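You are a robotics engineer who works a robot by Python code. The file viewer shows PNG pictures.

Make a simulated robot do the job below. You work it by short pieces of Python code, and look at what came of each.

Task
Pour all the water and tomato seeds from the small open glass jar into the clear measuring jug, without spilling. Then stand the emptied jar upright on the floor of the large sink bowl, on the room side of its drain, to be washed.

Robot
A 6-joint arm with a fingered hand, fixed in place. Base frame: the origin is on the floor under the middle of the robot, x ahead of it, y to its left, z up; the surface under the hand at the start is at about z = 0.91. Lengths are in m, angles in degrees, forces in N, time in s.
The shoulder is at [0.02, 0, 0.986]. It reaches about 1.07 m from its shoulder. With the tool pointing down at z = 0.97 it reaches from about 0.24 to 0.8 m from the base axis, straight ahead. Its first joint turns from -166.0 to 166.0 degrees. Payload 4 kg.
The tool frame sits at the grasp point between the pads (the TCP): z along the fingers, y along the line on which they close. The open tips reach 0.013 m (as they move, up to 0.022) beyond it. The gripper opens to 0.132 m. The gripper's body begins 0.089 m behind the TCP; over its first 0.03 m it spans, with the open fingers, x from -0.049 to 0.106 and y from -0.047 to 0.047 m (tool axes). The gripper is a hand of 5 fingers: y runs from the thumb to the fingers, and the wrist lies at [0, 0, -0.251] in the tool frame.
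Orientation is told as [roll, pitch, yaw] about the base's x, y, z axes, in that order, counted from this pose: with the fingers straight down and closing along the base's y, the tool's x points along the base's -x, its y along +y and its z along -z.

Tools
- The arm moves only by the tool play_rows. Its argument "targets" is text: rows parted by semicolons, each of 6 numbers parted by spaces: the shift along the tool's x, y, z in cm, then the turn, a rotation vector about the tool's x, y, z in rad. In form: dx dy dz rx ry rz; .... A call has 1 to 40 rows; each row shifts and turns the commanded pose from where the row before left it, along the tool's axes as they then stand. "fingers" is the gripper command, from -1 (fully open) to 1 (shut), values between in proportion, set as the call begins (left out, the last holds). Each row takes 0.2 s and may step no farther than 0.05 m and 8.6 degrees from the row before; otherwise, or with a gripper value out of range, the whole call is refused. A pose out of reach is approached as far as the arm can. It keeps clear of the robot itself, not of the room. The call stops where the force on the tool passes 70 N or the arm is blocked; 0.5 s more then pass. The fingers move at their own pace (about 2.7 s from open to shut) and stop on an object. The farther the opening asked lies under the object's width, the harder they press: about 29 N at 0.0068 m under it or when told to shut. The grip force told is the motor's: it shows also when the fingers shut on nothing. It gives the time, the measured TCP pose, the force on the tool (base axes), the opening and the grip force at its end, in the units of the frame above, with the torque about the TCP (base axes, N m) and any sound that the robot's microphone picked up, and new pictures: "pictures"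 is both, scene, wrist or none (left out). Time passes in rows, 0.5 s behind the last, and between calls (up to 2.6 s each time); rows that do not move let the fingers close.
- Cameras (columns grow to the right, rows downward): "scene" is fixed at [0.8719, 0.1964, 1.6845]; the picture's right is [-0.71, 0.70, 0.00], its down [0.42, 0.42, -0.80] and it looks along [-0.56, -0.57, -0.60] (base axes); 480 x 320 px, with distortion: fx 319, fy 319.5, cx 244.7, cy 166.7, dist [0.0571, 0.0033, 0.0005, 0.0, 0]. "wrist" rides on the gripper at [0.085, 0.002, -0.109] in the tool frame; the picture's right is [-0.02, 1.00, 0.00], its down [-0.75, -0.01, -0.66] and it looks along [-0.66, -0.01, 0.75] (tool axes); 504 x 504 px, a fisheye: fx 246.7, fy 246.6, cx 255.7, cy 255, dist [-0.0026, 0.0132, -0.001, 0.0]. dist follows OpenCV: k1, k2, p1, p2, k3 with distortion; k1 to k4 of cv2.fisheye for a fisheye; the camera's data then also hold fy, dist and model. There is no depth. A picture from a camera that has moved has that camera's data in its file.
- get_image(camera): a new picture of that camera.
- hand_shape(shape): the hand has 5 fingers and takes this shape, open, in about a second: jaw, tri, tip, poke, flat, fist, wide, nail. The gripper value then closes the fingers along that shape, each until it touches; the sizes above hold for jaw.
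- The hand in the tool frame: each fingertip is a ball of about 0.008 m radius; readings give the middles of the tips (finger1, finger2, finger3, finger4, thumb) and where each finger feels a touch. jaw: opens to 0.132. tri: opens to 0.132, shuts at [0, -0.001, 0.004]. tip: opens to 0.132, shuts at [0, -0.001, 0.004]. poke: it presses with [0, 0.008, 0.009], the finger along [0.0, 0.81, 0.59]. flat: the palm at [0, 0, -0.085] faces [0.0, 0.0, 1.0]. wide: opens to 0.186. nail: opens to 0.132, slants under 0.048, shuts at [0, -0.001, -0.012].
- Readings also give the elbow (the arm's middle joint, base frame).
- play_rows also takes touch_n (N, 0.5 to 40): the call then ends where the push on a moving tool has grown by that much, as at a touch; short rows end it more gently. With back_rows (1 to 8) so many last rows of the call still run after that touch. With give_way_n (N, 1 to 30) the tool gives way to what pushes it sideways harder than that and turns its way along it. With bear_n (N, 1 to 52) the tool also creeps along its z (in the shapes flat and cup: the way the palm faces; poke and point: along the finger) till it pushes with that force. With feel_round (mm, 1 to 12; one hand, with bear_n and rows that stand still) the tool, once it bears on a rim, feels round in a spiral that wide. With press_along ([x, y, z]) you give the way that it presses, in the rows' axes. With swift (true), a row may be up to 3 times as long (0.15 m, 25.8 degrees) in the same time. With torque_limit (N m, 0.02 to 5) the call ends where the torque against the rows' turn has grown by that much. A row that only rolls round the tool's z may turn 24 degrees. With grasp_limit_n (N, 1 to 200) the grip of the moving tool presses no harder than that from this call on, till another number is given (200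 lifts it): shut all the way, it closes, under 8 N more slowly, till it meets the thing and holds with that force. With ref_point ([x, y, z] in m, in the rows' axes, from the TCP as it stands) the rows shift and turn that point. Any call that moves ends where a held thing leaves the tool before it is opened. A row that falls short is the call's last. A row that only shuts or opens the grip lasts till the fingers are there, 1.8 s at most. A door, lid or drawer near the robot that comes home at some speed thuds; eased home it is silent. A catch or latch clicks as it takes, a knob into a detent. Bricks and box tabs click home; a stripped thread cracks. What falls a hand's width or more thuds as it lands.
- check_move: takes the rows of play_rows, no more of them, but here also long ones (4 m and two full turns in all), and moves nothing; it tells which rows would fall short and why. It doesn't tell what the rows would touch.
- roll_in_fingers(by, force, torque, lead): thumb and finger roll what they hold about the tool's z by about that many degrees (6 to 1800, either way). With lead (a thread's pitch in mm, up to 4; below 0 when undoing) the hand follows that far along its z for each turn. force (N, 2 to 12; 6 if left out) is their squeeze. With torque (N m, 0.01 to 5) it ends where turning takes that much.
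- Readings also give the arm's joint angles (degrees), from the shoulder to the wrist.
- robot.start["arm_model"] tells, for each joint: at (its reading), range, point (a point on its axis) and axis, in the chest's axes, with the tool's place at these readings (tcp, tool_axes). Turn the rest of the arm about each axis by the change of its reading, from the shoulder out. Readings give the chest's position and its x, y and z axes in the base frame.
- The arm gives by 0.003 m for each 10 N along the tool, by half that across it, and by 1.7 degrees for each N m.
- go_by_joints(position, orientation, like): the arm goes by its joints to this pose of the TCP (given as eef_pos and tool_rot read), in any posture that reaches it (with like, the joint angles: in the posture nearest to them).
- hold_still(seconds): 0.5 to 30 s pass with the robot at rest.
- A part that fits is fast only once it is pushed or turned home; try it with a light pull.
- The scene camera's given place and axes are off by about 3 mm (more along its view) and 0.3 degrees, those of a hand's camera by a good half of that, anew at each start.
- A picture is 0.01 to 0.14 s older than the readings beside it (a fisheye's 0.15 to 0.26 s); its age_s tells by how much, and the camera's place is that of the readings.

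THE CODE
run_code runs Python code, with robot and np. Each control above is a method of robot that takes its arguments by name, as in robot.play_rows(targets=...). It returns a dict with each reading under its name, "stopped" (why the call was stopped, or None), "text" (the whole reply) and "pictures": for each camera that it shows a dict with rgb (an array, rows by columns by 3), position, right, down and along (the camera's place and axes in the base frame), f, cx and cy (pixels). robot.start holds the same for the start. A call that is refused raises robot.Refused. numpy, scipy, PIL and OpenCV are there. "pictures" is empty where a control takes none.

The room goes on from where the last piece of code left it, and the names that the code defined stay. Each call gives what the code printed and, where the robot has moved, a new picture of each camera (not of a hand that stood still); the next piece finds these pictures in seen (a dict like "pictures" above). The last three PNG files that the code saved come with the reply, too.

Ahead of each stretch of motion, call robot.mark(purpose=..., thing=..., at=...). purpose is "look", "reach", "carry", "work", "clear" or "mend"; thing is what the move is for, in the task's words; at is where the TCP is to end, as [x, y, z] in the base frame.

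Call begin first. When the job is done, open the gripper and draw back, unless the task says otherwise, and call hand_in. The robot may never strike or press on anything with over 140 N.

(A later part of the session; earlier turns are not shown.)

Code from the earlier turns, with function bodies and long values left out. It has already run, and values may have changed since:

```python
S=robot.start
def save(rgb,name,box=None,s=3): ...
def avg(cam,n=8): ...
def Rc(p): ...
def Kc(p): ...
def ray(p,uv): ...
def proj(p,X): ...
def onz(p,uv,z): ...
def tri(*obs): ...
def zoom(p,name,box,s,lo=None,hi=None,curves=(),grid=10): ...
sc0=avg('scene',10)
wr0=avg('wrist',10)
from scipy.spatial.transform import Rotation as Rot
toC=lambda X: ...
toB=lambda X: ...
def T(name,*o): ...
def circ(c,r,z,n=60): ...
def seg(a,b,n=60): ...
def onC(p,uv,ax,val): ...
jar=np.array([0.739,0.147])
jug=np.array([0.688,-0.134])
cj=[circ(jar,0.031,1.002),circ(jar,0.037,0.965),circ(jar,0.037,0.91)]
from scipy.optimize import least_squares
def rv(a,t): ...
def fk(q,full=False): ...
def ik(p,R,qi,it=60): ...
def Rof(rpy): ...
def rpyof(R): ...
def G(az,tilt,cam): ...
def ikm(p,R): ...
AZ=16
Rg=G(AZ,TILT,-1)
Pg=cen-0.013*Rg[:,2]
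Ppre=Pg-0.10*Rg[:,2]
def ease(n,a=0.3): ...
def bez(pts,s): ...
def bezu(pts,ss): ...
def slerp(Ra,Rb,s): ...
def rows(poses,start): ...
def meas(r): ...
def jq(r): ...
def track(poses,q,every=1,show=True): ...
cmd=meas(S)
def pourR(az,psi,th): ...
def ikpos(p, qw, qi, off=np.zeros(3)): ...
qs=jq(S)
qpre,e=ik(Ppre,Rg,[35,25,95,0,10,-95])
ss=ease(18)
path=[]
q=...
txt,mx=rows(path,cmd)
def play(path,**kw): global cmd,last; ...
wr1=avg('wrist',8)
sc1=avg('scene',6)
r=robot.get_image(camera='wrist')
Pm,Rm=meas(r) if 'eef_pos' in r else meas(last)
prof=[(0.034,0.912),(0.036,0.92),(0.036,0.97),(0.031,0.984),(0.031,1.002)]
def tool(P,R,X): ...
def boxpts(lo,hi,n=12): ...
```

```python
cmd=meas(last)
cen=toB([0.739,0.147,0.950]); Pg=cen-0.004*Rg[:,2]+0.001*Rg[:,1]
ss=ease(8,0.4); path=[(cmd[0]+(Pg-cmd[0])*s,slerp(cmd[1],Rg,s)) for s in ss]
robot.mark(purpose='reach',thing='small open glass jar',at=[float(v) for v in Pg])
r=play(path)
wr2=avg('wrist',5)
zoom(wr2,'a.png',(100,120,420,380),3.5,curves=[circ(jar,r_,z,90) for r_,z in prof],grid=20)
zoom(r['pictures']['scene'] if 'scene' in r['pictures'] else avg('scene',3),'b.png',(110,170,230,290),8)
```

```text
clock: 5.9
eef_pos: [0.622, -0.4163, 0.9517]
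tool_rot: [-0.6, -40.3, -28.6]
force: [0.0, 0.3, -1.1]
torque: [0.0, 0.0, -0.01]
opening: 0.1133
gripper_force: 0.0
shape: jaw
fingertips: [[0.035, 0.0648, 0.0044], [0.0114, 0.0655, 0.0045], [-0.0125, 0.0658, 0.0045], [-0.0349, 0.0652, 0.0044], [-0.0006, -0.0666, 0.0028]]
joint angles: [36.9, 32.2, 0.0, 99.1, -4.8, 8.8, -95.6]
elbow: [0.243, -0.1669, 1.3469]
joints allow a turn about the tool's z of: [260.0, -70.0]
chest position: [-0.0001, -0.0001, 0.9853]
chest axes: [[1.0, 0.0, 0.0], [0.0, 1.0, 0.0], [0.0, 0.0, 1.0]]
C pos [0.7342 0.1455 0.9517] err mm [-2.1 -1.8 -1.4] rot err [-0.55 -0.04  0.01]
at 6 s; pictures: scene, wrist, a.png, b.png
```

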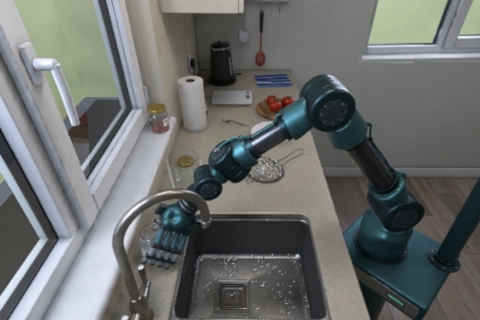

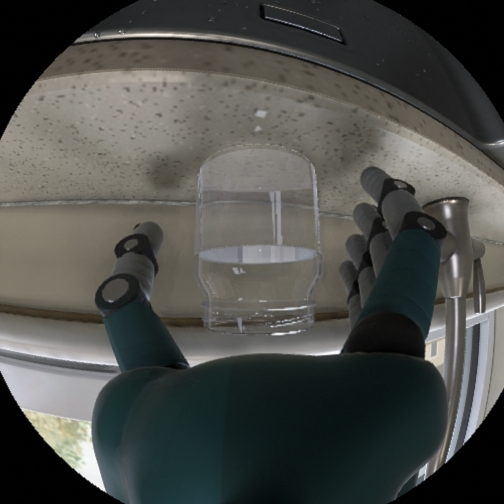

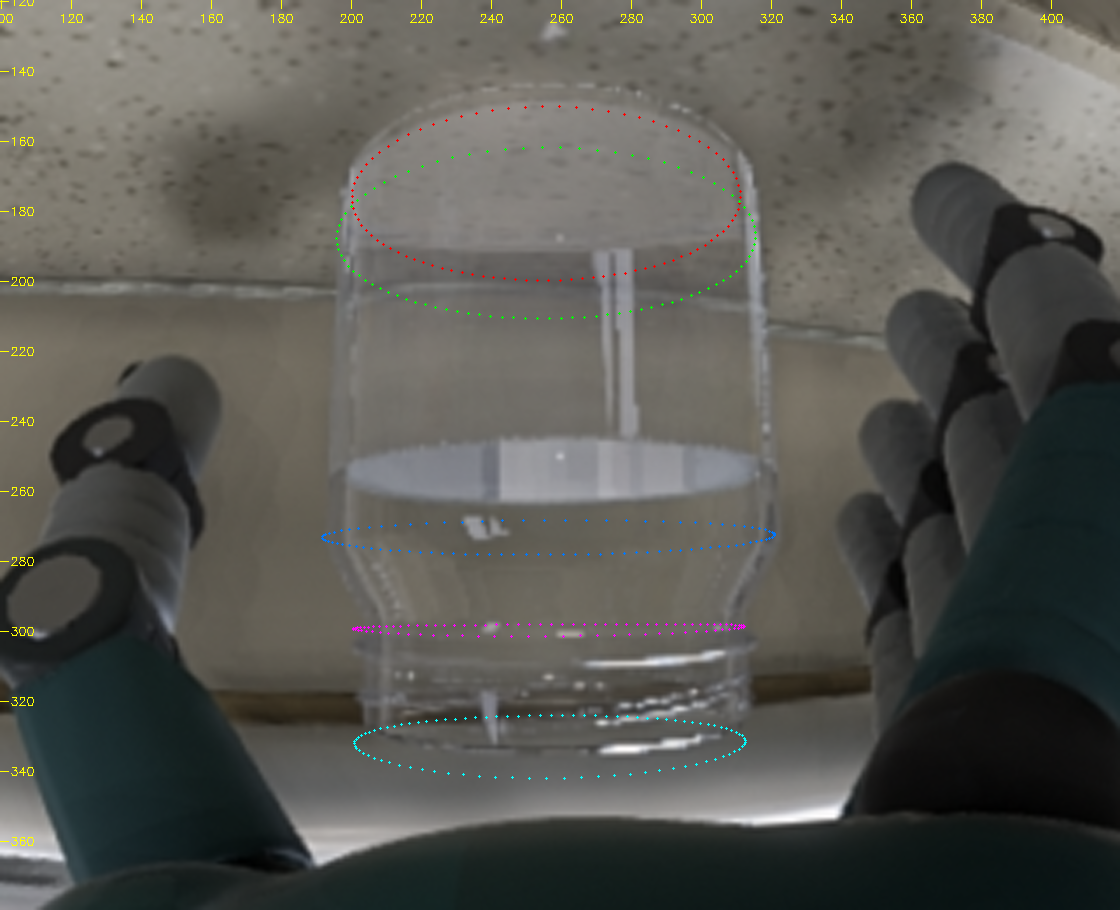

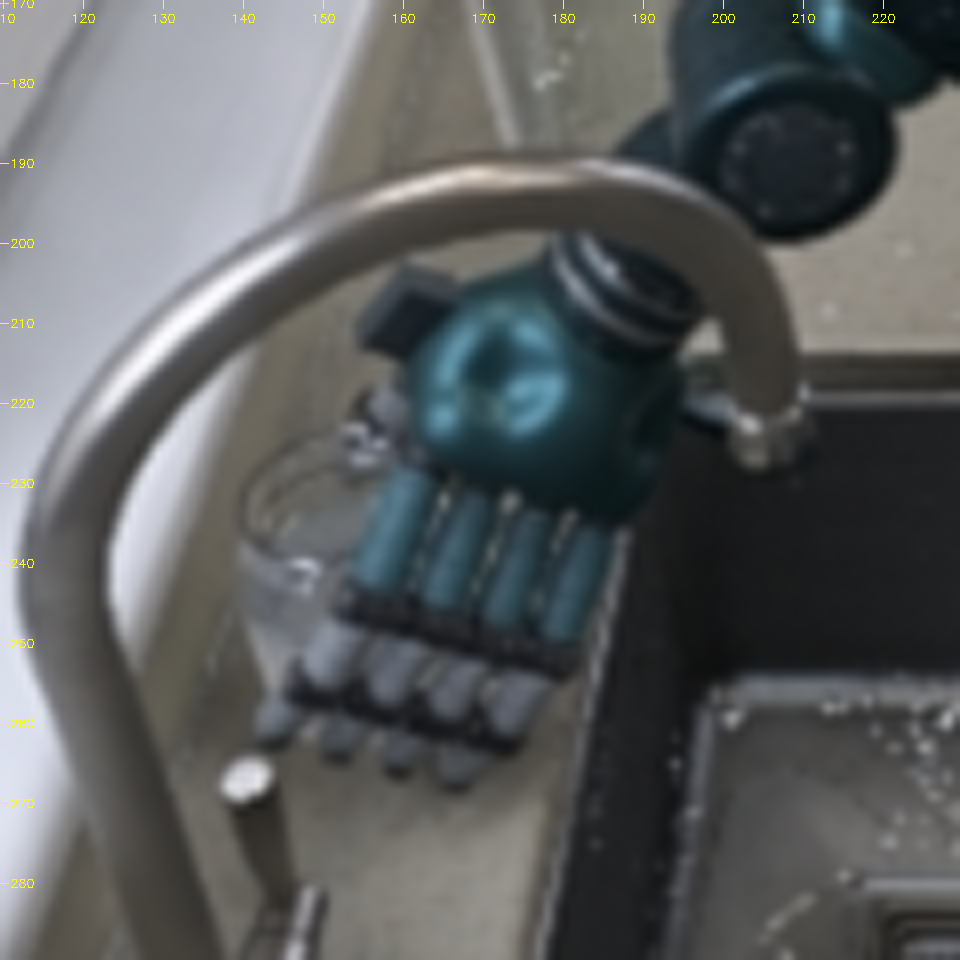

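```python
h=toB([np.cos(np.radians(AZ)),np.sin(np.radians(AZ)),0])
P1=cmd[0]+0.002*h+0.001*Rg[:,1]
r=play([(P1,Rg)]*7,fingers=1)
wr3=avg('wrist',5)
zoom(wr3,'a.png',(100,120,420,380),3.5,curves=[circ(jar,r_,z,90) for r_,z in prof],grid=20)
zoom(avg('scene',4),'b.png',(110,170,230,290),8)
```

```text
clock: 7.8
eef_pos: [0.6236, -0.4163, 0.9516]
tool_rot: [-0.6, -40.3, -28.6]
force: [1.7, 0.6, -0.2]
mean force: [0.03, 0.14, -0.04]
torque: [0.02, -0.01, -0.01]
opening: 0.0743
gripper_force: 0.0
shape: jaw
fingertips: [[0.0352, 0.0428, 0.0048], [0.0115, 0.0422, 0.0052], [-0.0119, 0.042, 0.0049], [-0.035, 0.0415, 0.0054], [-0.0004, -0.0511, 0.0023]]
touch: [-, [0.0102, 0.0358, 0.0071], [-0.0112, 0.0346, 0.0047], -, -]
joint angles: [36.8, 32.4, 0.0, 98.7, -4.8, 9.0, -95.5]
elbow: [0.2395, -0.166, 1.3492]
joints allow a turn about the tool's z of: [260.0, -70.0]
chest position: [-0.0001, -0.0001, 0.9853]
chest axes: [[1.0, 0.0, 0.0], [0.0, 1.0, 0.0], [0.0, 0.0, 1.0]]
C pos [0.7353 0.1466 0.9516] err mm [-2.6 -2.2 -1.5] rot err [-0.55 -0.04  0.01]
at 8 s; pictures: scene, wrist, a.png, b.png
```

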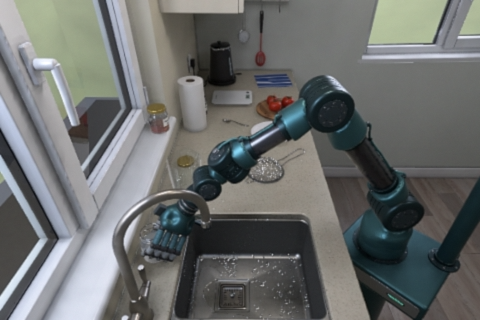

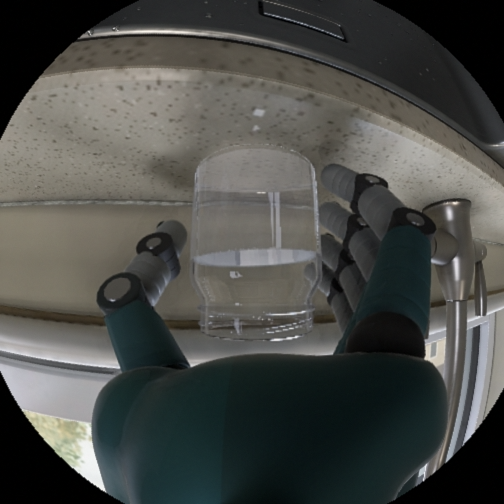

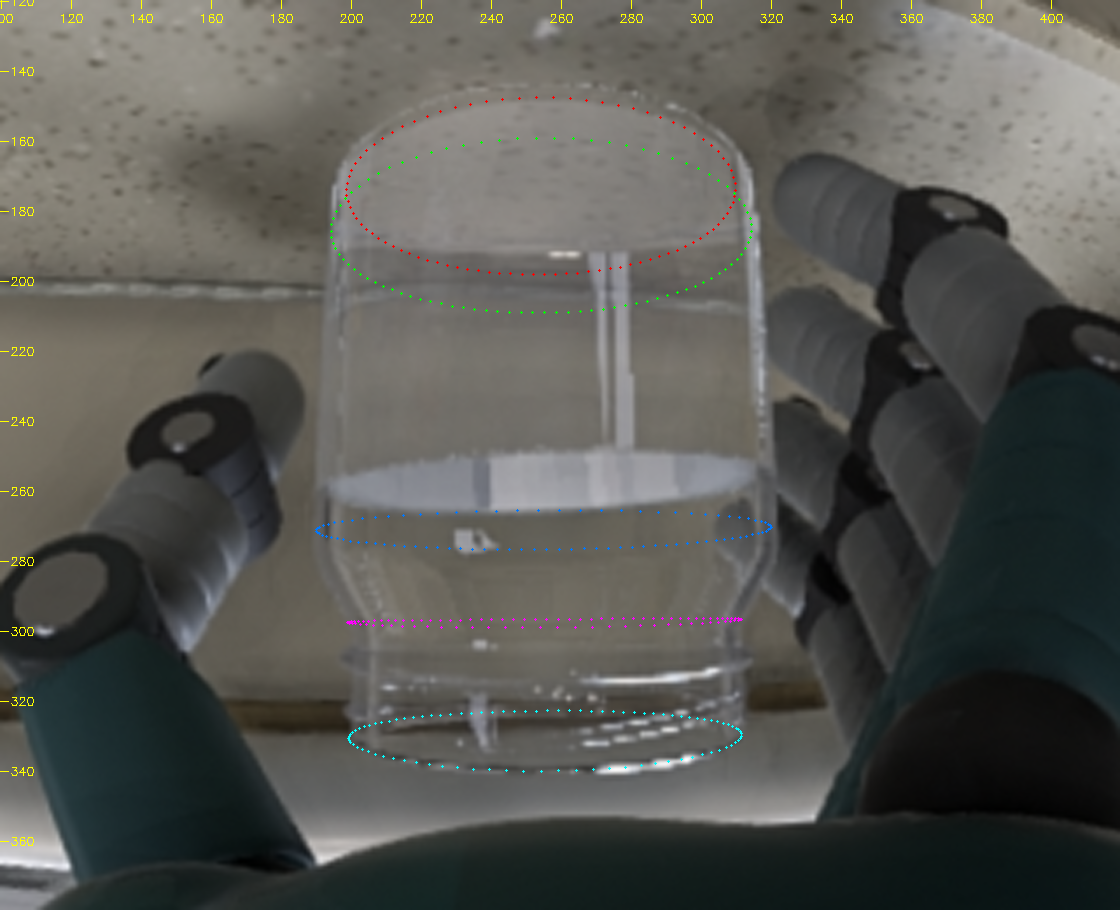

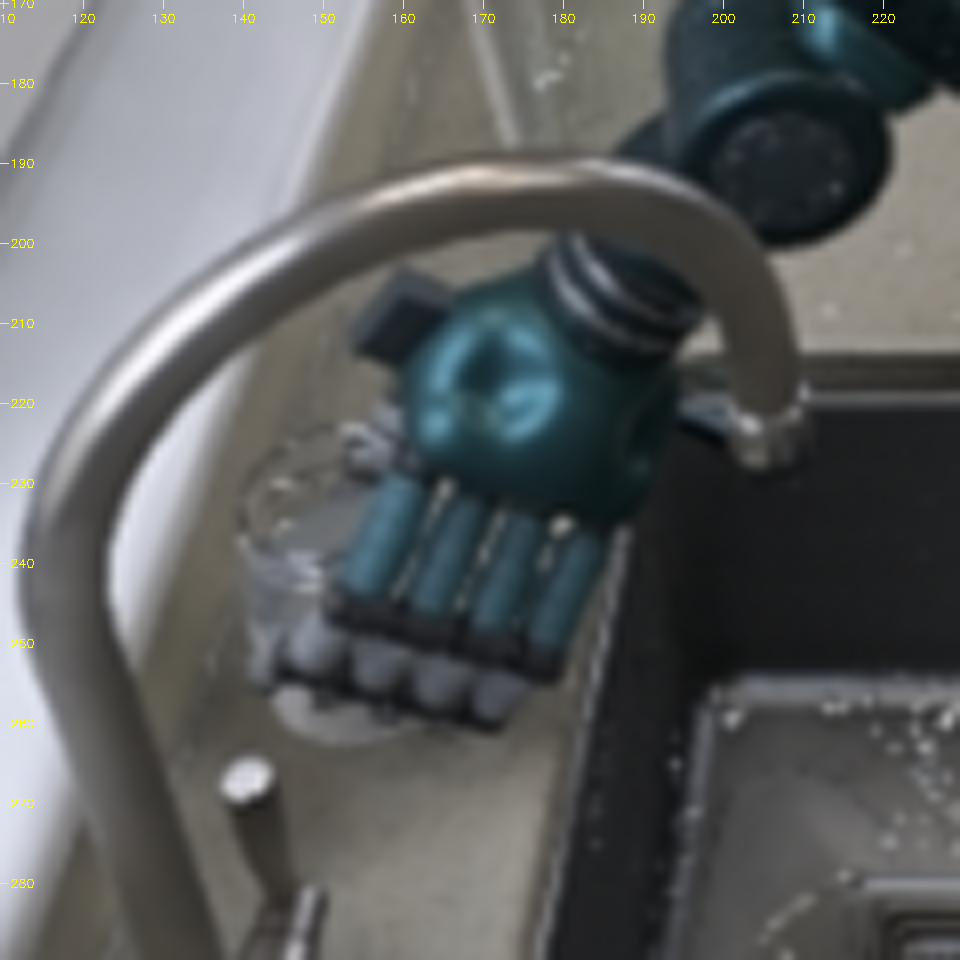

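```python
r=robot.hold_still(seconds=1.0); last=r; print(r['text'])
wr3=avg('wrist',5)
zoom(wr3,'a.png',(100,120,420,380),3.5,curves=[circ(jar,r_,z,90) for r_,z in prof],grid=20)
```

```text
clock: 9.0
eef_pos: [0.6234, -0.4166, 0.9515]
tool_rot: [-0.5, -40.2, -28.7]
force: [-0.8, -0.6, -0.3]
mean force: [-0.31, -0.47, 0.01]
torque: [0.03, -0.01, 0.05]
opening: 0.0615
gripper_force: 28.8
shape: jaw
fingertips: [[0.0347, 0.0318, 0.0053], [0.0125, 0.0402, 0.0043], [-0.0118, 0.0403, 0.0049], [-0.0344, 0.0328, 0.0052], [-0.0005, -0.0445, 0.003]]
touch: [[0.0319, 0.0283, 0.008], [0.0107, 0.0353, 0.0062], [-0.0114, 0.0353, 0.0045], [-0.0316, 0.0284, 0.0022], [-0.0005, -0.037, 0.0034]]
joint angles: [36.8, 32.4, 0.0, 98.6, -4.8, 9.2, -95.5]
elbow: [0.2395, -0.166, 1.3492]
chest position: [-0.0001, -0.0001, 0.9853]
chest axes: [[1.0, 0.0, 0.0], [0.0, 1.0, 0.0], [0.0, 0.0, 1.0]]
at 9 s; pictures: scene, wrist, a.png
```

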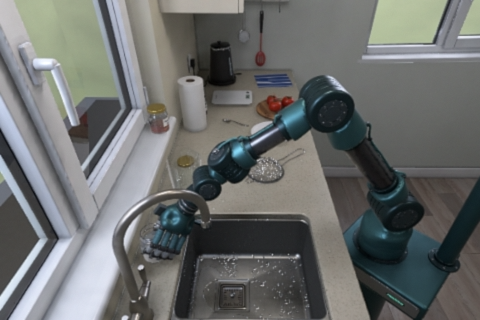

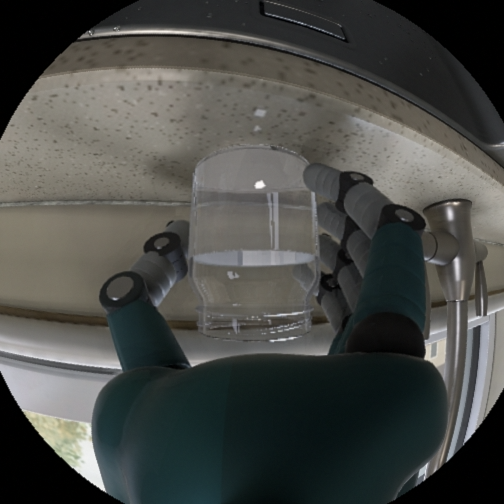

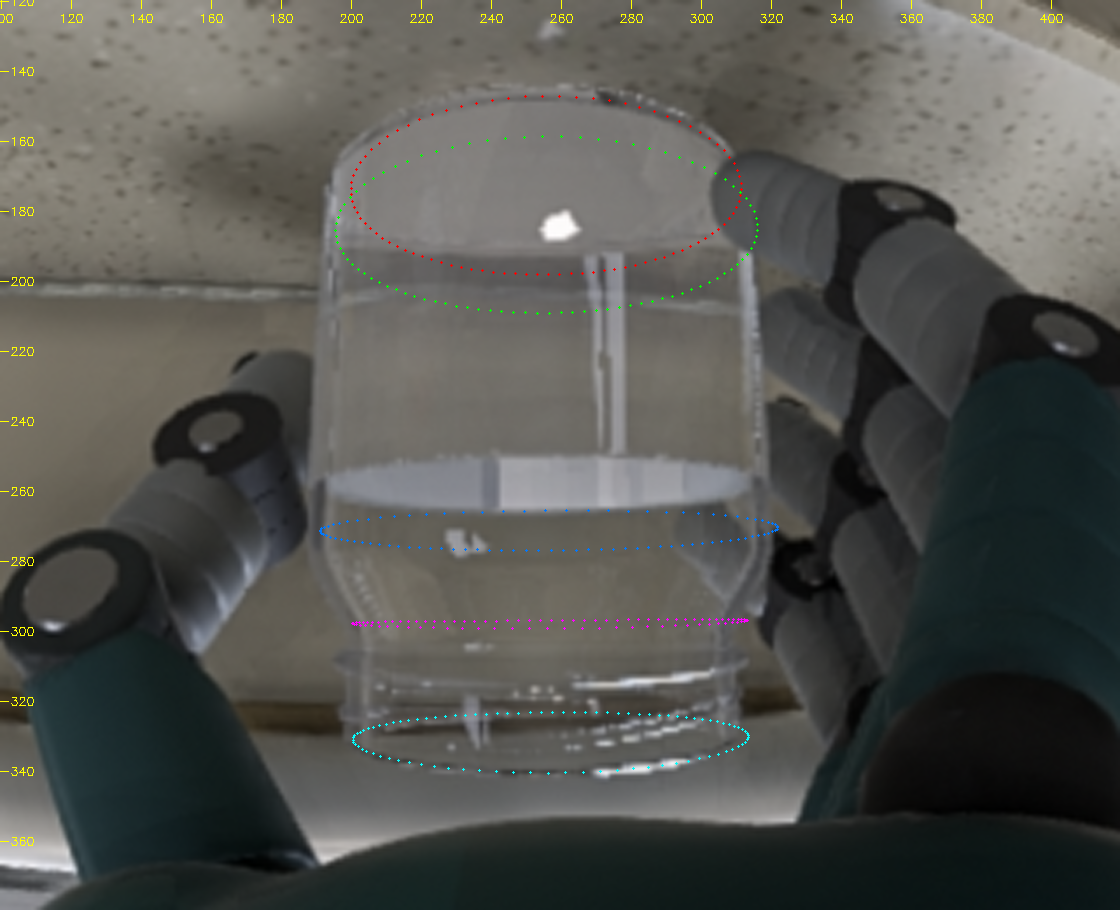

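```python
T('handle top',(wr0,(211,282)),(wr1,(14,240)))
T('handle bottom',(wr0,(217,252)),(wr1,(49,121)))
print('handle top plane',onC(wr1,(2,247.5),0,0.695))
Pgm,Rgm=meas(last)
uT=Rgm.T@np.array([0,0,1.]); aT=np.array([0,-0.001,0.004])
baseT=aT-uT*((Pgm+Rgm@aT)[2]-0.909); HJ=0.092; rimT=baseT+HJ*uT
print(uT,baseT,rimT)
def jarstate(P,R):
    u=R@uT; th=np.degrees(np.arccos(np.clip(u[2],-1,1))); d=np.array([u[0],u[1],0]); d/=np.linalg.norm(d)+1e-9
    low=d*u[2]-np.array([0,0,1])*np.hypot(u[0],u[1]); return th,d,P+R@rimT+0.030*low,low
def spheres():
    e1=np.cross(uT,[0,1,0]);e1/=np.linalg.norm(e1);e2=np.cross(uT,e1);J=[]
    for r_,h_ in [(0.034,0),(0.036,0.008),(0.036,0.025),(0.036,0.045),(0.036,0.063),(0.031,0.078),(0.031,0.092)]:
        for t in np.linspace(0,2*np.pi,36,endpoint=False): J.append(np.r_[baseT+h_*uT+r_*(np.cos(t)*e1+np.sin(t)*e2),0])
    H=[]
    for x,y in [(0.035,.032),(.012,.04),(-.012,.04),(-.035,.032),(0,-.045)]:
        s=np.sign(y); ch=np.array([[x,y,.005],[x,y+s*.017,-.012],[x,s*.068,-.04],[x,s*.035,-.09]])
        for k in range(3):
            for t in np.linspace(0,1,4): H.append(np.r_[ch[k]*(1-t)+ch[k+1]*t,0.009 if k==0 and t==0 else 0.013])
    for p in boxpts([-.051,-.047,-.138],[.051,.047,-.087],6): H.append(np.r_[p,0])
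    H+=[[0.09,0,-.113,.02],[0.065,0,-.125,.015]]+[[0,0,z,.035] for z in(-.16,-.18,-.2,-.22)]+[[0,0,-.251,.052]]
    return np.array(J),np.array(H,float)
JS,HS=spheres()
def sdbox(X,lo,hi):
    d=np.maximum(np.array(lo)-X,X-np.array(hi)); return np.linalg.norm(np.maximum(d,0),axis=1)+np.minimum(d.max(1),0)
JUGZ=1.058; JUGR=0.058
def obst(X):
    rr=np.hypot(X[:,0]-jug[0],X[:,1]-jug[1]); o={}
    o['jug']=np.hypot(np.maximum(rr-JUGR,0),np.maximum(X[:,2]-JUGZ,0))
    o['handle']=sdbox(X,[jug[0]-.005,jug[1],.95],[jug[0]+.03,jug[1]+.095,JUGZ])
    o['sill']=sdbox(X,[.768,-.47,1.014],[.9,1,1.042])
    o['window']=0.855-X[:,0]
    o['counter']=np.min([sdbox(X,[.664,-2,0],[1,2,.909]),sdbox(X,[.17,-2,0],[1,-.014,.909]),sdbox(X,[.17,-2,0],[.277,2,.909]),sdbox(X,[.17,.325,0],[1,2,.909])],0)
    tap=np.array([[.73,.334,z] for z in np.arange(.91,1.2,.02)]+[[.642+.088*np.cos(t),.334,1.22+.088*np.sin(t)] for t in np.linspace(0,np.pi,15)]+[[.73,.273,z] for z in np.arange(.94,1.03,.02)])
    o['tap']=np.linalg.norm(X[:,None]-tap[None],axis=2).min(1)-0.014
    return o
def clear(P,R,jar_=True):
    out={}
    for nm,Sx in (('J',JS),('H',HS)):
        if nm=='J' and not jar_: continue
        X=toC(P+Sx[:,:3]@R.T)
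        for k,v in obst(X).items():
            m=(v-Sx[:,3]).min()
            if m<0.045: out[nm+k]=int(m*1000)
    return out
from scipy.interpolate import PchipInterpolator as PC
qg=jq(last)
def pourpose(s,qi):
    # s 0..1 : wrist joints and lip place
    j4=PC([0,.4,1],[6,0,0])(s); j5=PC([0,.2,.45,.75,1],[44,40,14,-34,-74])(s); j6=PC([0,.2,.45,.75,1],[-52,-12,28,68,90])(s)
    q=np.r_[qi[:3],j4,j5,j6]
    for k in range(8):
        P,R=fk(q); th,d,lip,low=jarstate(P,R)
        back=PC([0,25,45,60,95,130,180],[.05,.04,.022,.02,.016,.008,.008])(th); z=PC([0,25,50,75,100,130,180],[1.17,1.158,1.118,1.098,1.094,1.096,1.105])(th)
        L=toB([jug[0],jug[1],z])-back*d
        q=ikpos(L,[j4,j5,j6],q,R.T@(lip-P))
    return q
q=np.array([55,25,85,0,0,0.])
for s in np.linspace(0,1,16):
    q=pourpose(s,q); P,R=fk(q); th,d,lip,low=jarstate(P,R); dc=toC(d); lt=R.T@low
    print('%.2f'%s,q.round(0),'th %.0f d %.0f psi %.0f'%(th,np.degrees(np.arctan2(dc[1],dc[0])),np.degrees(np.arcsin(-lt[1]))),toC(lip).round(3),clear(P,R))
```

```text
handle top [ 0.6919 -0.042   1.0373] 0.0009
handle bottom [ 0.6923 -0.0405  0.9356] 0.0025
handle top plane [ 0.695  -0.0561  1.043 ]
[-0.6455 -0.0067 -0.7638] [ 0.0255 -0.0007  0.0341] [-0.0339 -0.0014 -0.0361]
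0.00 [ 48.  20.  85.   6.  44. -52.] th 22 d -92 psi 52 [ 0.689 -0.093  1.16 ] {'Jjug': 21, 'Jhandle': 15, 'Hjug': 41}
0.07 [ 48.  23.  82.   5.  43. -38.] th 30 d -106 psi 55 [ 0.698 -0.1    1.152] {'Jjug': 23, 'Jhandle': 12, 'Hjug': 34, 'Hhandle': 35}
0.13 [ 50.  24.  81.   3.  42. -24.] th 38 d -116 psi 54 [ 0.7   -0.11   1.139] {'Jjug': 19, 'Jhandle': 6, 'Jsill': 33, 'Hjug': 24, 'Hhandle': 24}
0.20 [ 51.  25.  81.   2.  40. -12.] th 45 d -125 psi 51 [ 0.701 -0.116  1.125] {'Jjug': 17, 'Jhandle': 5, 'Jsill': 23, 'Hjug': 15, 'Hhandle': 14}
0.27 [52. 25. 82.  1. 36. -0.] th 52 d -133 psi 50 [ 0.702 -0.119  1.116] {'Jjug': 16, 'Jhandle': 15, 'Jsill': 17, 'Hjug': 11, 'Hhandle': 10}
0.33 [52. 24. 85.  0. 29. 10.] th 60 d -141 psi 49 [ 0.703 -0.121  1.107] {'Jjug': 20, 'Jhandle': 24, 'Jsill': 16, 'Hjug': 10, 'Hhandle': 7}
0.40 [53. 23. 89.  0. 20. 21.] th 69 d -148 psi 47 [ 0.704 -0.124  1.1  ] {'Jjug': 20, 'Jhandle': 27, 'Jsill': 22, 'Hjug': 12, 'Hhandle': 8, 'Hsill': 44}
0.47 [54. 22. 93.  0. 12. 30.] th 78 d -155 psi 44 [ 0.704 -0.126  1.097] {'Jjug': 24, 'Jhandle': 29, 'Jsill': 32, 'Hjug': 18, 'Hhandle': 12, 'Hsill': 43}
0.53 [55. 21. 98.  0.  2. 40.] th 88 d -160 psi 41 [ 0.704 -0.128  1.095] {'Jjug': 29, 'Jhandle': 32, 'Jsill': 43, 'Hjug': 25, 'Hhandle': 21}
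0.60 [ 55.  20. 103.   0.  -9.  50.] th 98 d -166 psi 37 [ 0.703 -0.13   1.094] {'Jjug': 34, 'Jhandle': 35, 'Hjug': 34, 'Hhandle': 31}
0.67 [ 56.  19. 108.   0. -20.  58.] th 107 d -170 psi 32 [ 0.701 -0.132  1.094] {'Jjug': 35, 'Jhandle': 35, 'Hjug': 43, 'Hhandle': 42}
0.73 [ 56.  19. 113.   0. -31.  66.] th 116 d -175 psi 26 [ 0.698 -0.133  1.095] {'Jjug': 35, 'Jhandle': 35, 'Hjug': 40}
0.80 [ 57.  20. 116.   0. -42.  73.] th 124 d -179 psi 20 [ 0.696 -0.134  1.095] {'Jjug': 36, 'Jhandle': 36, 'Hjug': 38}
0.87 [ 57.  21. 119.   0. -53.  79.] th 132 d 176 psi 14 [ 0.696 -0.134  1.096] {'Jjug': 37, 'Jhandle': 37, 'Hjug': 36}
0.93 [ 57.  23. 121.   0. -63.  85.] th 139 d 172 psi 7 [ 0.696 -0.135  1.097] {'Jjug': 38, 'Jhandle': 38, 'Hjug': 33}
1.00 [ 58.  26. 123.   0. -74.  90.] th 145 d 167 psi -1 [ 0.696 -0.136  1.098] {'Jjug': 39, 'Jhandle': 39, 'Hjug': 27}
at 9 s; pictures: none, as the robot has not moved
```

```python
qa=pourpose(0,np.array([48,20,85,0,0,0.])); Pa,Ra=fk(qa); print(toC(Pa))
c0=toC(cmd[0])
ctrl=[cmd[0],toB(c0+[-0.035,-0.008,0.02]),toB([0.655,0.125,1.0]),toB([0.675,0.07,1.135]),Pa]
ss=ease(23,0.4)
def sm(x): x=np.clip(x,0,1); return x*x*(3-2*x)
path=[(P,slerp(cmd[1],Ra,sm((s-0.2)/0.8))) for P,s in zip(bezu(ctrl,ss),ss)]
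Q=track(path,qg,show=False)
for (P,R),q in zip(path,Q): print(toC(P).round(3),q.round(0),round(jarstate(P,R)[0]),clear(P,R))
txt,mx=rows(path,cmd); print(mx); print(robot.check_move(targets=txt)['text'])
```

```text
[ 0.6894 -0.0437  1.1265]
[0.737 0.149 0.953] [ 37.  32.  98.  -5.  10. -95.] 0 {'Jsill': 11, 'Jcounter': 1, 'Hsill': 25, 'Hcounter': 9, 'Htap': 33}
[0.734 0.148 0.955] [ 37.  32.  99.  -5.  10. -95.] 0 {'Jsill': 9, 'Jcounter': 3, 'Hsill': 26, 'Hcounter': 10, 'Htap': 34}
[0.729 0.147 0.958] [ 37.  31. 100.  -5.   9. -95.] 0 {'Jsill': 8, 'Jcounter': 6, 'Hsill': 27, 'Hcounter': 13, 'Htap': 37}
[0.722 0.144 0.963] [ 37.  30. 101.  -5.   9. -95.] 0 {'Jsill': 12, 'Jcounter': 11, 'Hsill': 28, 'Hcounter': 18, 'Htap': 41}
[0.713 0.141 0.97 ] [ 37.  29. 102.  -5.   9. -95.] 0 {'Jsill': 21, 'Jcounter': 18, 'Hsill': 32, 'Hcounter': 25}
[0.703 0.136 0.98 ] [ 38.  27. 104.  -6.  10. -96.] 0 {'Jsill': 29, 'Jcounter': 28, 'Hsill': 38, 'Hcounter': 35}
[0.694 0.13  0.993] [ 38.  25. 105.  -6.  11. -96.] 0 {'Jsill': 35, 'Jcounter': 40, 'Hsill': 44}
[0.687 0.121 1.007] [ 39.  23. 105.  -6.  12. -95.] 1 {'Jsill': 42}
[0.681 0.112 1.023] [ 39.  21. 105.  -5.  14. -92.] 2 {}
[0.678 0.101 1.039] [ 39.  20. 104.  -4.  17. -88.] 4 {}
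[0.676 0.09  1.055] [ 39.  19. 103.  -2.  20. -83.] 6 {}
[0.675 0.077 1.069] [ 40.  18. 101.  -0.  23. -77.] 9 {}
[0.676 0.064 1.083] [ 40.  18.  99.   2.  27. -71.] 12 {'Hhandle': 42}
[0.677 0.049 1.096] [ 40.  17.  96.   4.  31. -66.] 14 {'Hhandle': 41}
[0.679 0.033 1.107] [ 41.  18.  93.   6.  35. -61.] 17 {'Hhandle': 40}
[0.681 0.017 1.115] [ 42.  18.  91.   7.  38. -57.] 19 {'Jhandle': 33, 'Hhandle': 41}
[0.683 0.001 1.121] [ 43.  19.  89.   7.  41. -54.] 20 {'Jhandle': 23, 'Hhandle': 43}
[ 0.685 -0.013  1.125] [ 44.  19.  87.   7.  42. -53.] 21 {'Jhandle': 16}
[ 0.687 -0.025  1.126] [ 45.  20.  86.   7.  43. -52.] 22 {'Jjug': 36, 'Jhandle': 15}
[ 0.688 -0.034  1.127] [ 46.  20.  85.   7.  44. -52.] 22 {'Jjug': 29, 'Jhandle': 15, 'Hjug': 43}
[ 0.689 -0.04   1.127] [ 47.  20.  85.   6.  44. -52.] 22 {'Jjug': 24, 'Jhandle': 15, 'Hjug': 42}
[ 0.689 -0.043  1.127] [ 47.  20.  85.   6.  44. -52.] 22 {'Jjug': 21, 'Jhandle': 15, 'Hjug': 41}
[ 0.689 -0.044  1.126] [ 48.  20.  85.   6.  44. -52.] 22 {'Jjug': 21, 'Jhandle': 15, 'Hjug': 41}
[np.float64(1.9414168709253639), np.float64(7.222705133179469)]
every row is in reach
fingertips at the last pose, as now bent (base frame): [[0.489, -0.487, 1.117], [0.495, -0.507, 1.129], [0.493, -0.529, 1.139], [0.483, -0.55, 1.146], [0.413, -0.521, 1.111]]
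at 9 s; pictures: scene, wrist
```

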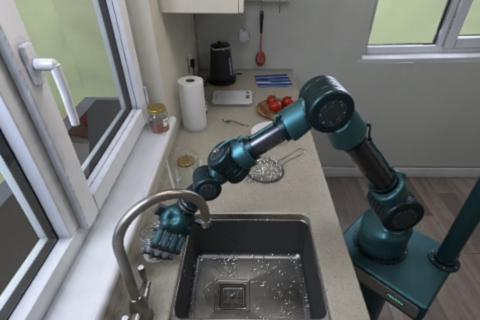

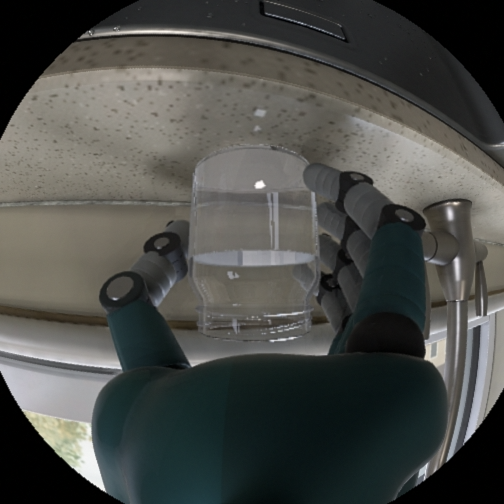

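```python
path=[(P,slerp(cmd[1],Ra,0.5*sm((s-0.12)/0.88)+0.5*np.clip((s-0.12)/0.88,0,1)**1.3)) for P,s in zip(bezu(ctrl,ss),ss)]
print(rows(path,cmd)[1],[clear(P,R) for P,R in path[12:20]])
robot.mark(purpose='carry',thing='small open glass jar',at=[float(v) for v in Pa])
r=play(path)
wr4=avg('wrist',8); sc4=avg('scene',8)
Pm,Rm=meas(last)
def jarcurves(P,R,base=None,u=None):
    base=baseT if base is None else base; u=uT if u is None else u
    e1=np.cross(u,[0,1,0]);e1/=np.linalg.norm(e1);e2=np.cross(u,e1);t=np.linspace(0,2*np.pi,70)[:,None]
    return [tool(P,R,base+h_*u+r_*(np.cos(t)*e1+np.sin(t)*e2)) for r_,h_ in [(0.034,0.001),(0.036,0.063),(0.0305,0.092)]]
cg=[circ(jug,0.045,0.91),circ(jug,0.056,1.055,90)]
zoom(wr4,'a.png',(0,60,400,400),3,50,210,grid=20)
zoom(wr4,'b.png',(0,60,400,400),3,50,210,curves=jarcurves(Pm,Rm)+cg,grid=20)
zoom(sc4,'c.png',(130,80,250,210),8,curves=jarcurves(Pm,Rm)+cg)
```

```text
[np.float64(1.941416870925364), np.float64(5.6538590607931765)] [{'Hhandle': 43}, {'Hhandle': 40}, {'Hhandle': 39}, {'Jhandle': 32, 'Hhandle': 40}, {'Jhandle': 23, 'Hhandle': 42}, {'Jjug': 44, 'Jhandle': 16}, {'Jjug': 36, 'Jhandle': 15}, {'Jjug': 29, 'Jhandle': 15, 'Hjug': 43}]
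clock: 14.0
eef_pos: [0.4547, -0.5174, 1.1264]
tool_rot: [18.8, -25.5, -95.0]
force: [0.8, 0.4, -4.5]
torque: [0.0, -0.02, -0.02]
opening: 0.0609
gripper_force: 29.4
shape: jaw
fingertips: [[0.0347, 0.031, 0.0052], [0.0125, 0.0402, 0.0043], [-0.0118, 0.0403, 0.0049], [-0.0351, 0.0312, 0.0045], [-0.0005, -0.0445, 0.003]]
touch: [[0.0306, 0.0294, 0.0107], [0.0098, 0.0345, 0.0056], [-0.0107, 0.034, 0.0049], [-0.0313, 0.028, 0.0031], [0.0, -0.0381, 0.0032]]
joint angles: [47.3, 19.9, 0.0, 85.8, 6.7, 43.4, -52.5]
elbow: [0.1493, -0.1425, 1.4]
joints allow a turn about the tool's z of: [220.0, -120.0]
chest position: [-0.0001, -0.0001, 0.9853]
chest axes: [[1.0, 0.0, 0.0], [0.0, 1.0, 0.0], [0.0, 0.0, 1.0]]
C pos [ 0.6874 -0.0443  1.1264] err mm [-2.1 -0.6 -0.1] rot err [-0.68  0.07  0.08]
at 14 s; pictures: scene, wrist, a.png, b.png, c.png
```

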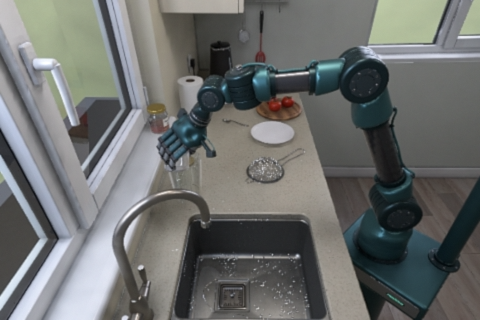

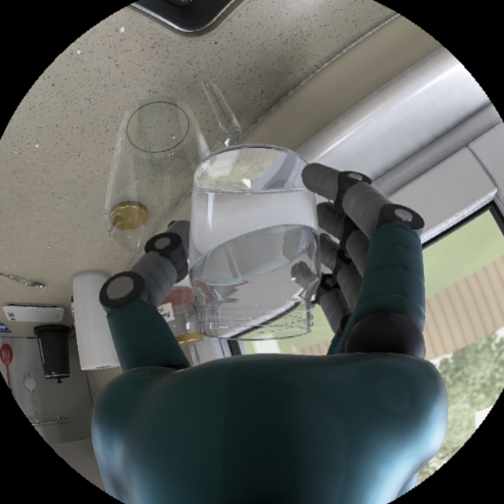

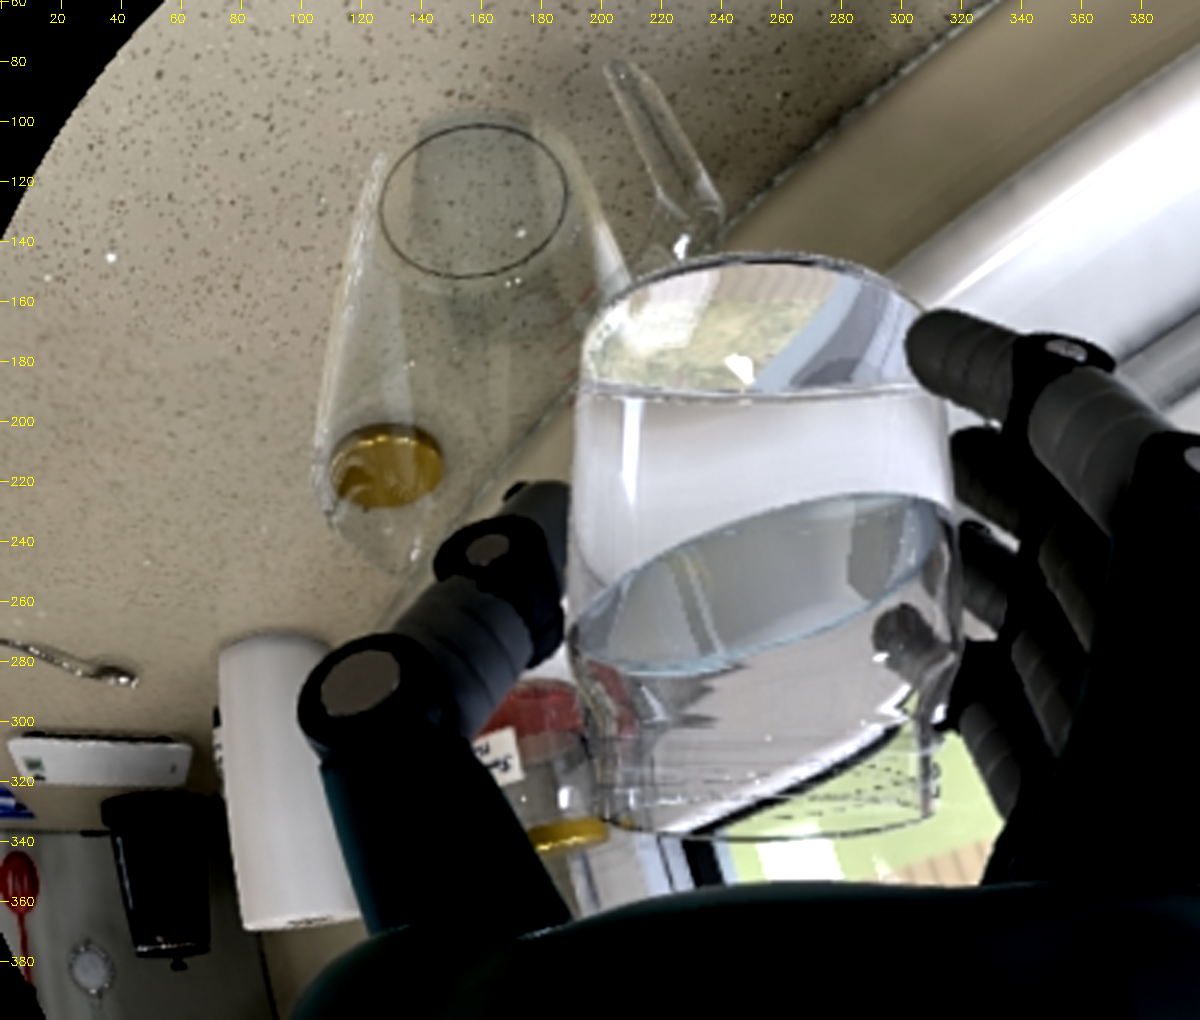

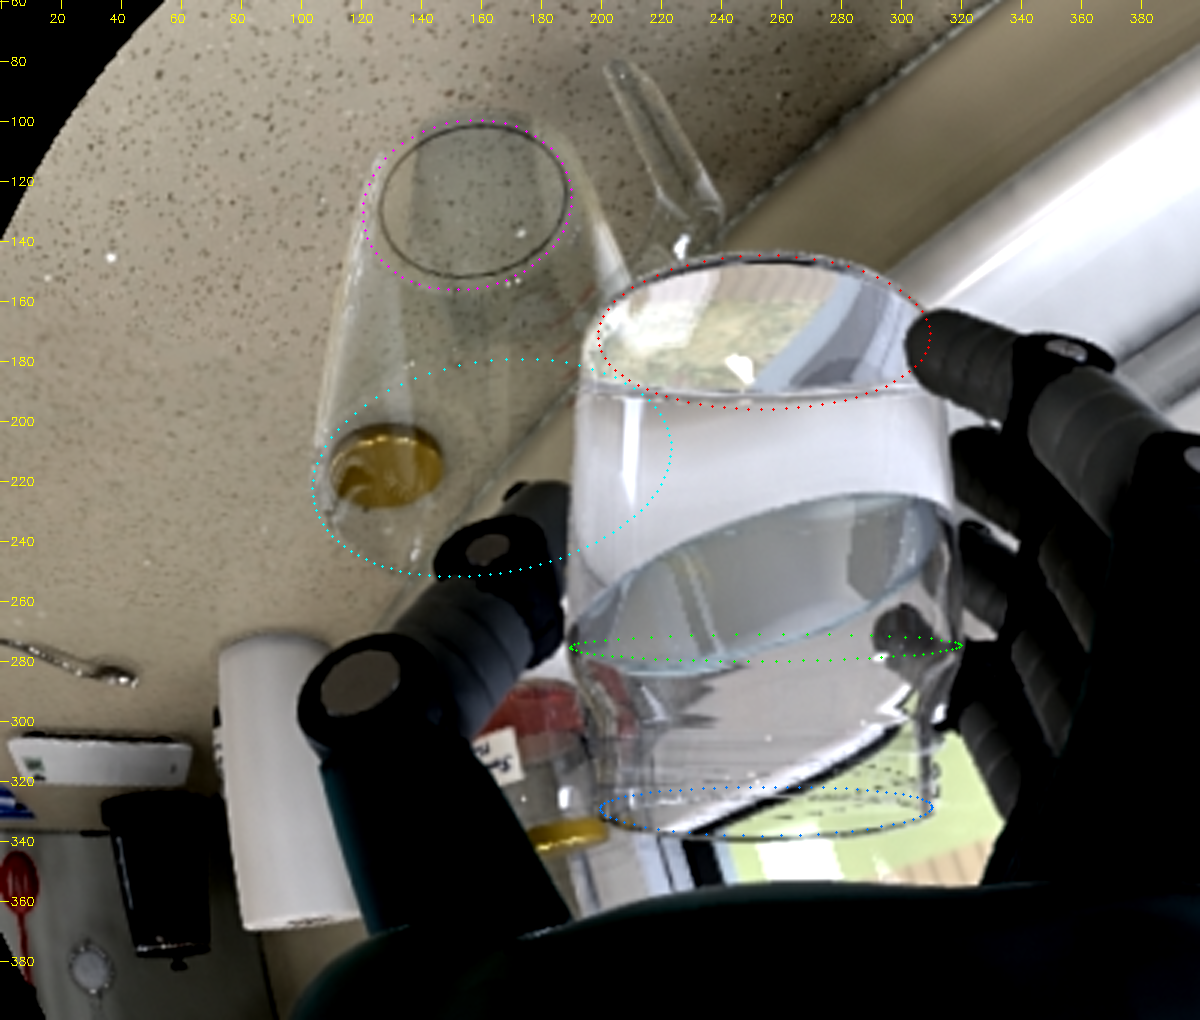

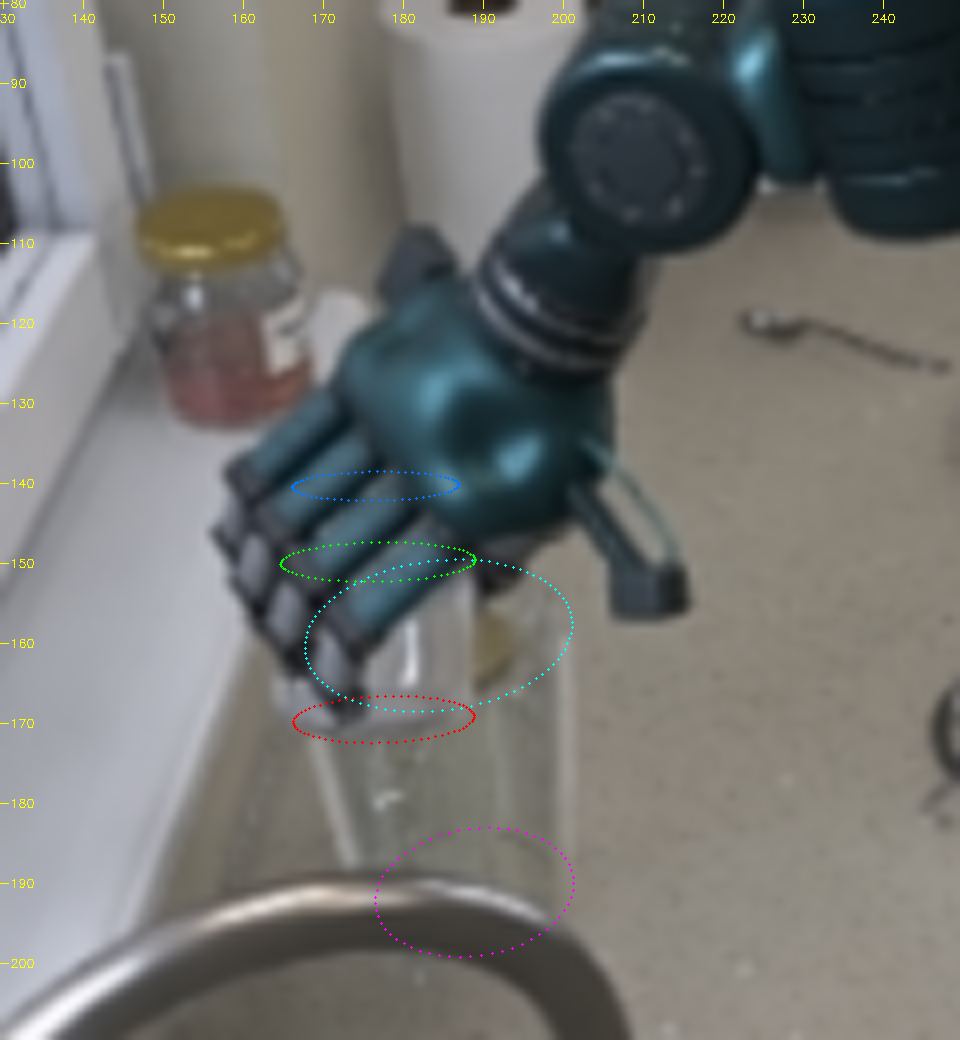

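```python
wr4=avg('wrist',20)
ring=[(126,129),(130,115),(143,104.5),(160,101),(178,105),(188,118),(187,131),(177,144),(155,152),(135,146)]
for z in (0.912,0.916):
    X=np.array([onC(wr4,uv,2,z) for uv in ring]); f=least_squares(lambda c:np.hypot(X[:,0]-c[0],X[:,1]-c[1])-c[2],[.69,-.13,.04]); print(z,f.x)
ring0=[(174,222),(180,214),(191,211),(202,216),(207,226),(201,235),(190,238),(179,233)]
X=np.array([onC(wr0,uv,2,.914) for uv in ring0]); f=least_squares(lambda c:np.hypot(X[:,0]-c[0],X[:,1]-c[1])-c[2],[.69,-.13,.04]); print('wr0',f.x)
T('spout',(wr4,(136,252.5)),(sc0,(187,147.5)))
zoom(wr4,'a.png',(95,140,225,270),8,95,175)
j2=[0.688,-0.131]
zoom(wr4,'b.png',(95,140,225,270),8,95,175,curves=[circ(j2,0.056,1.045,90),circ(j2,0.056,1.055,90)])
zoom(wr0,'c.png',(140,225,225,300),11,80,170,curves=[circ(j2,0.056,1.045,90),circ(j2,0.056,1.055,90)])
```

```text
0.912 [ 0.6877 -0.1289  0.0401]
0.916 [ 0.6862 -0.1266  0.0395]
wr0 [ 0.6832 -0.1341  0.0404]
spout [ 0.6938 -0.2183  1.0427] 0.0018
at 14 s; pictures: a.png, b.png, c.png
```

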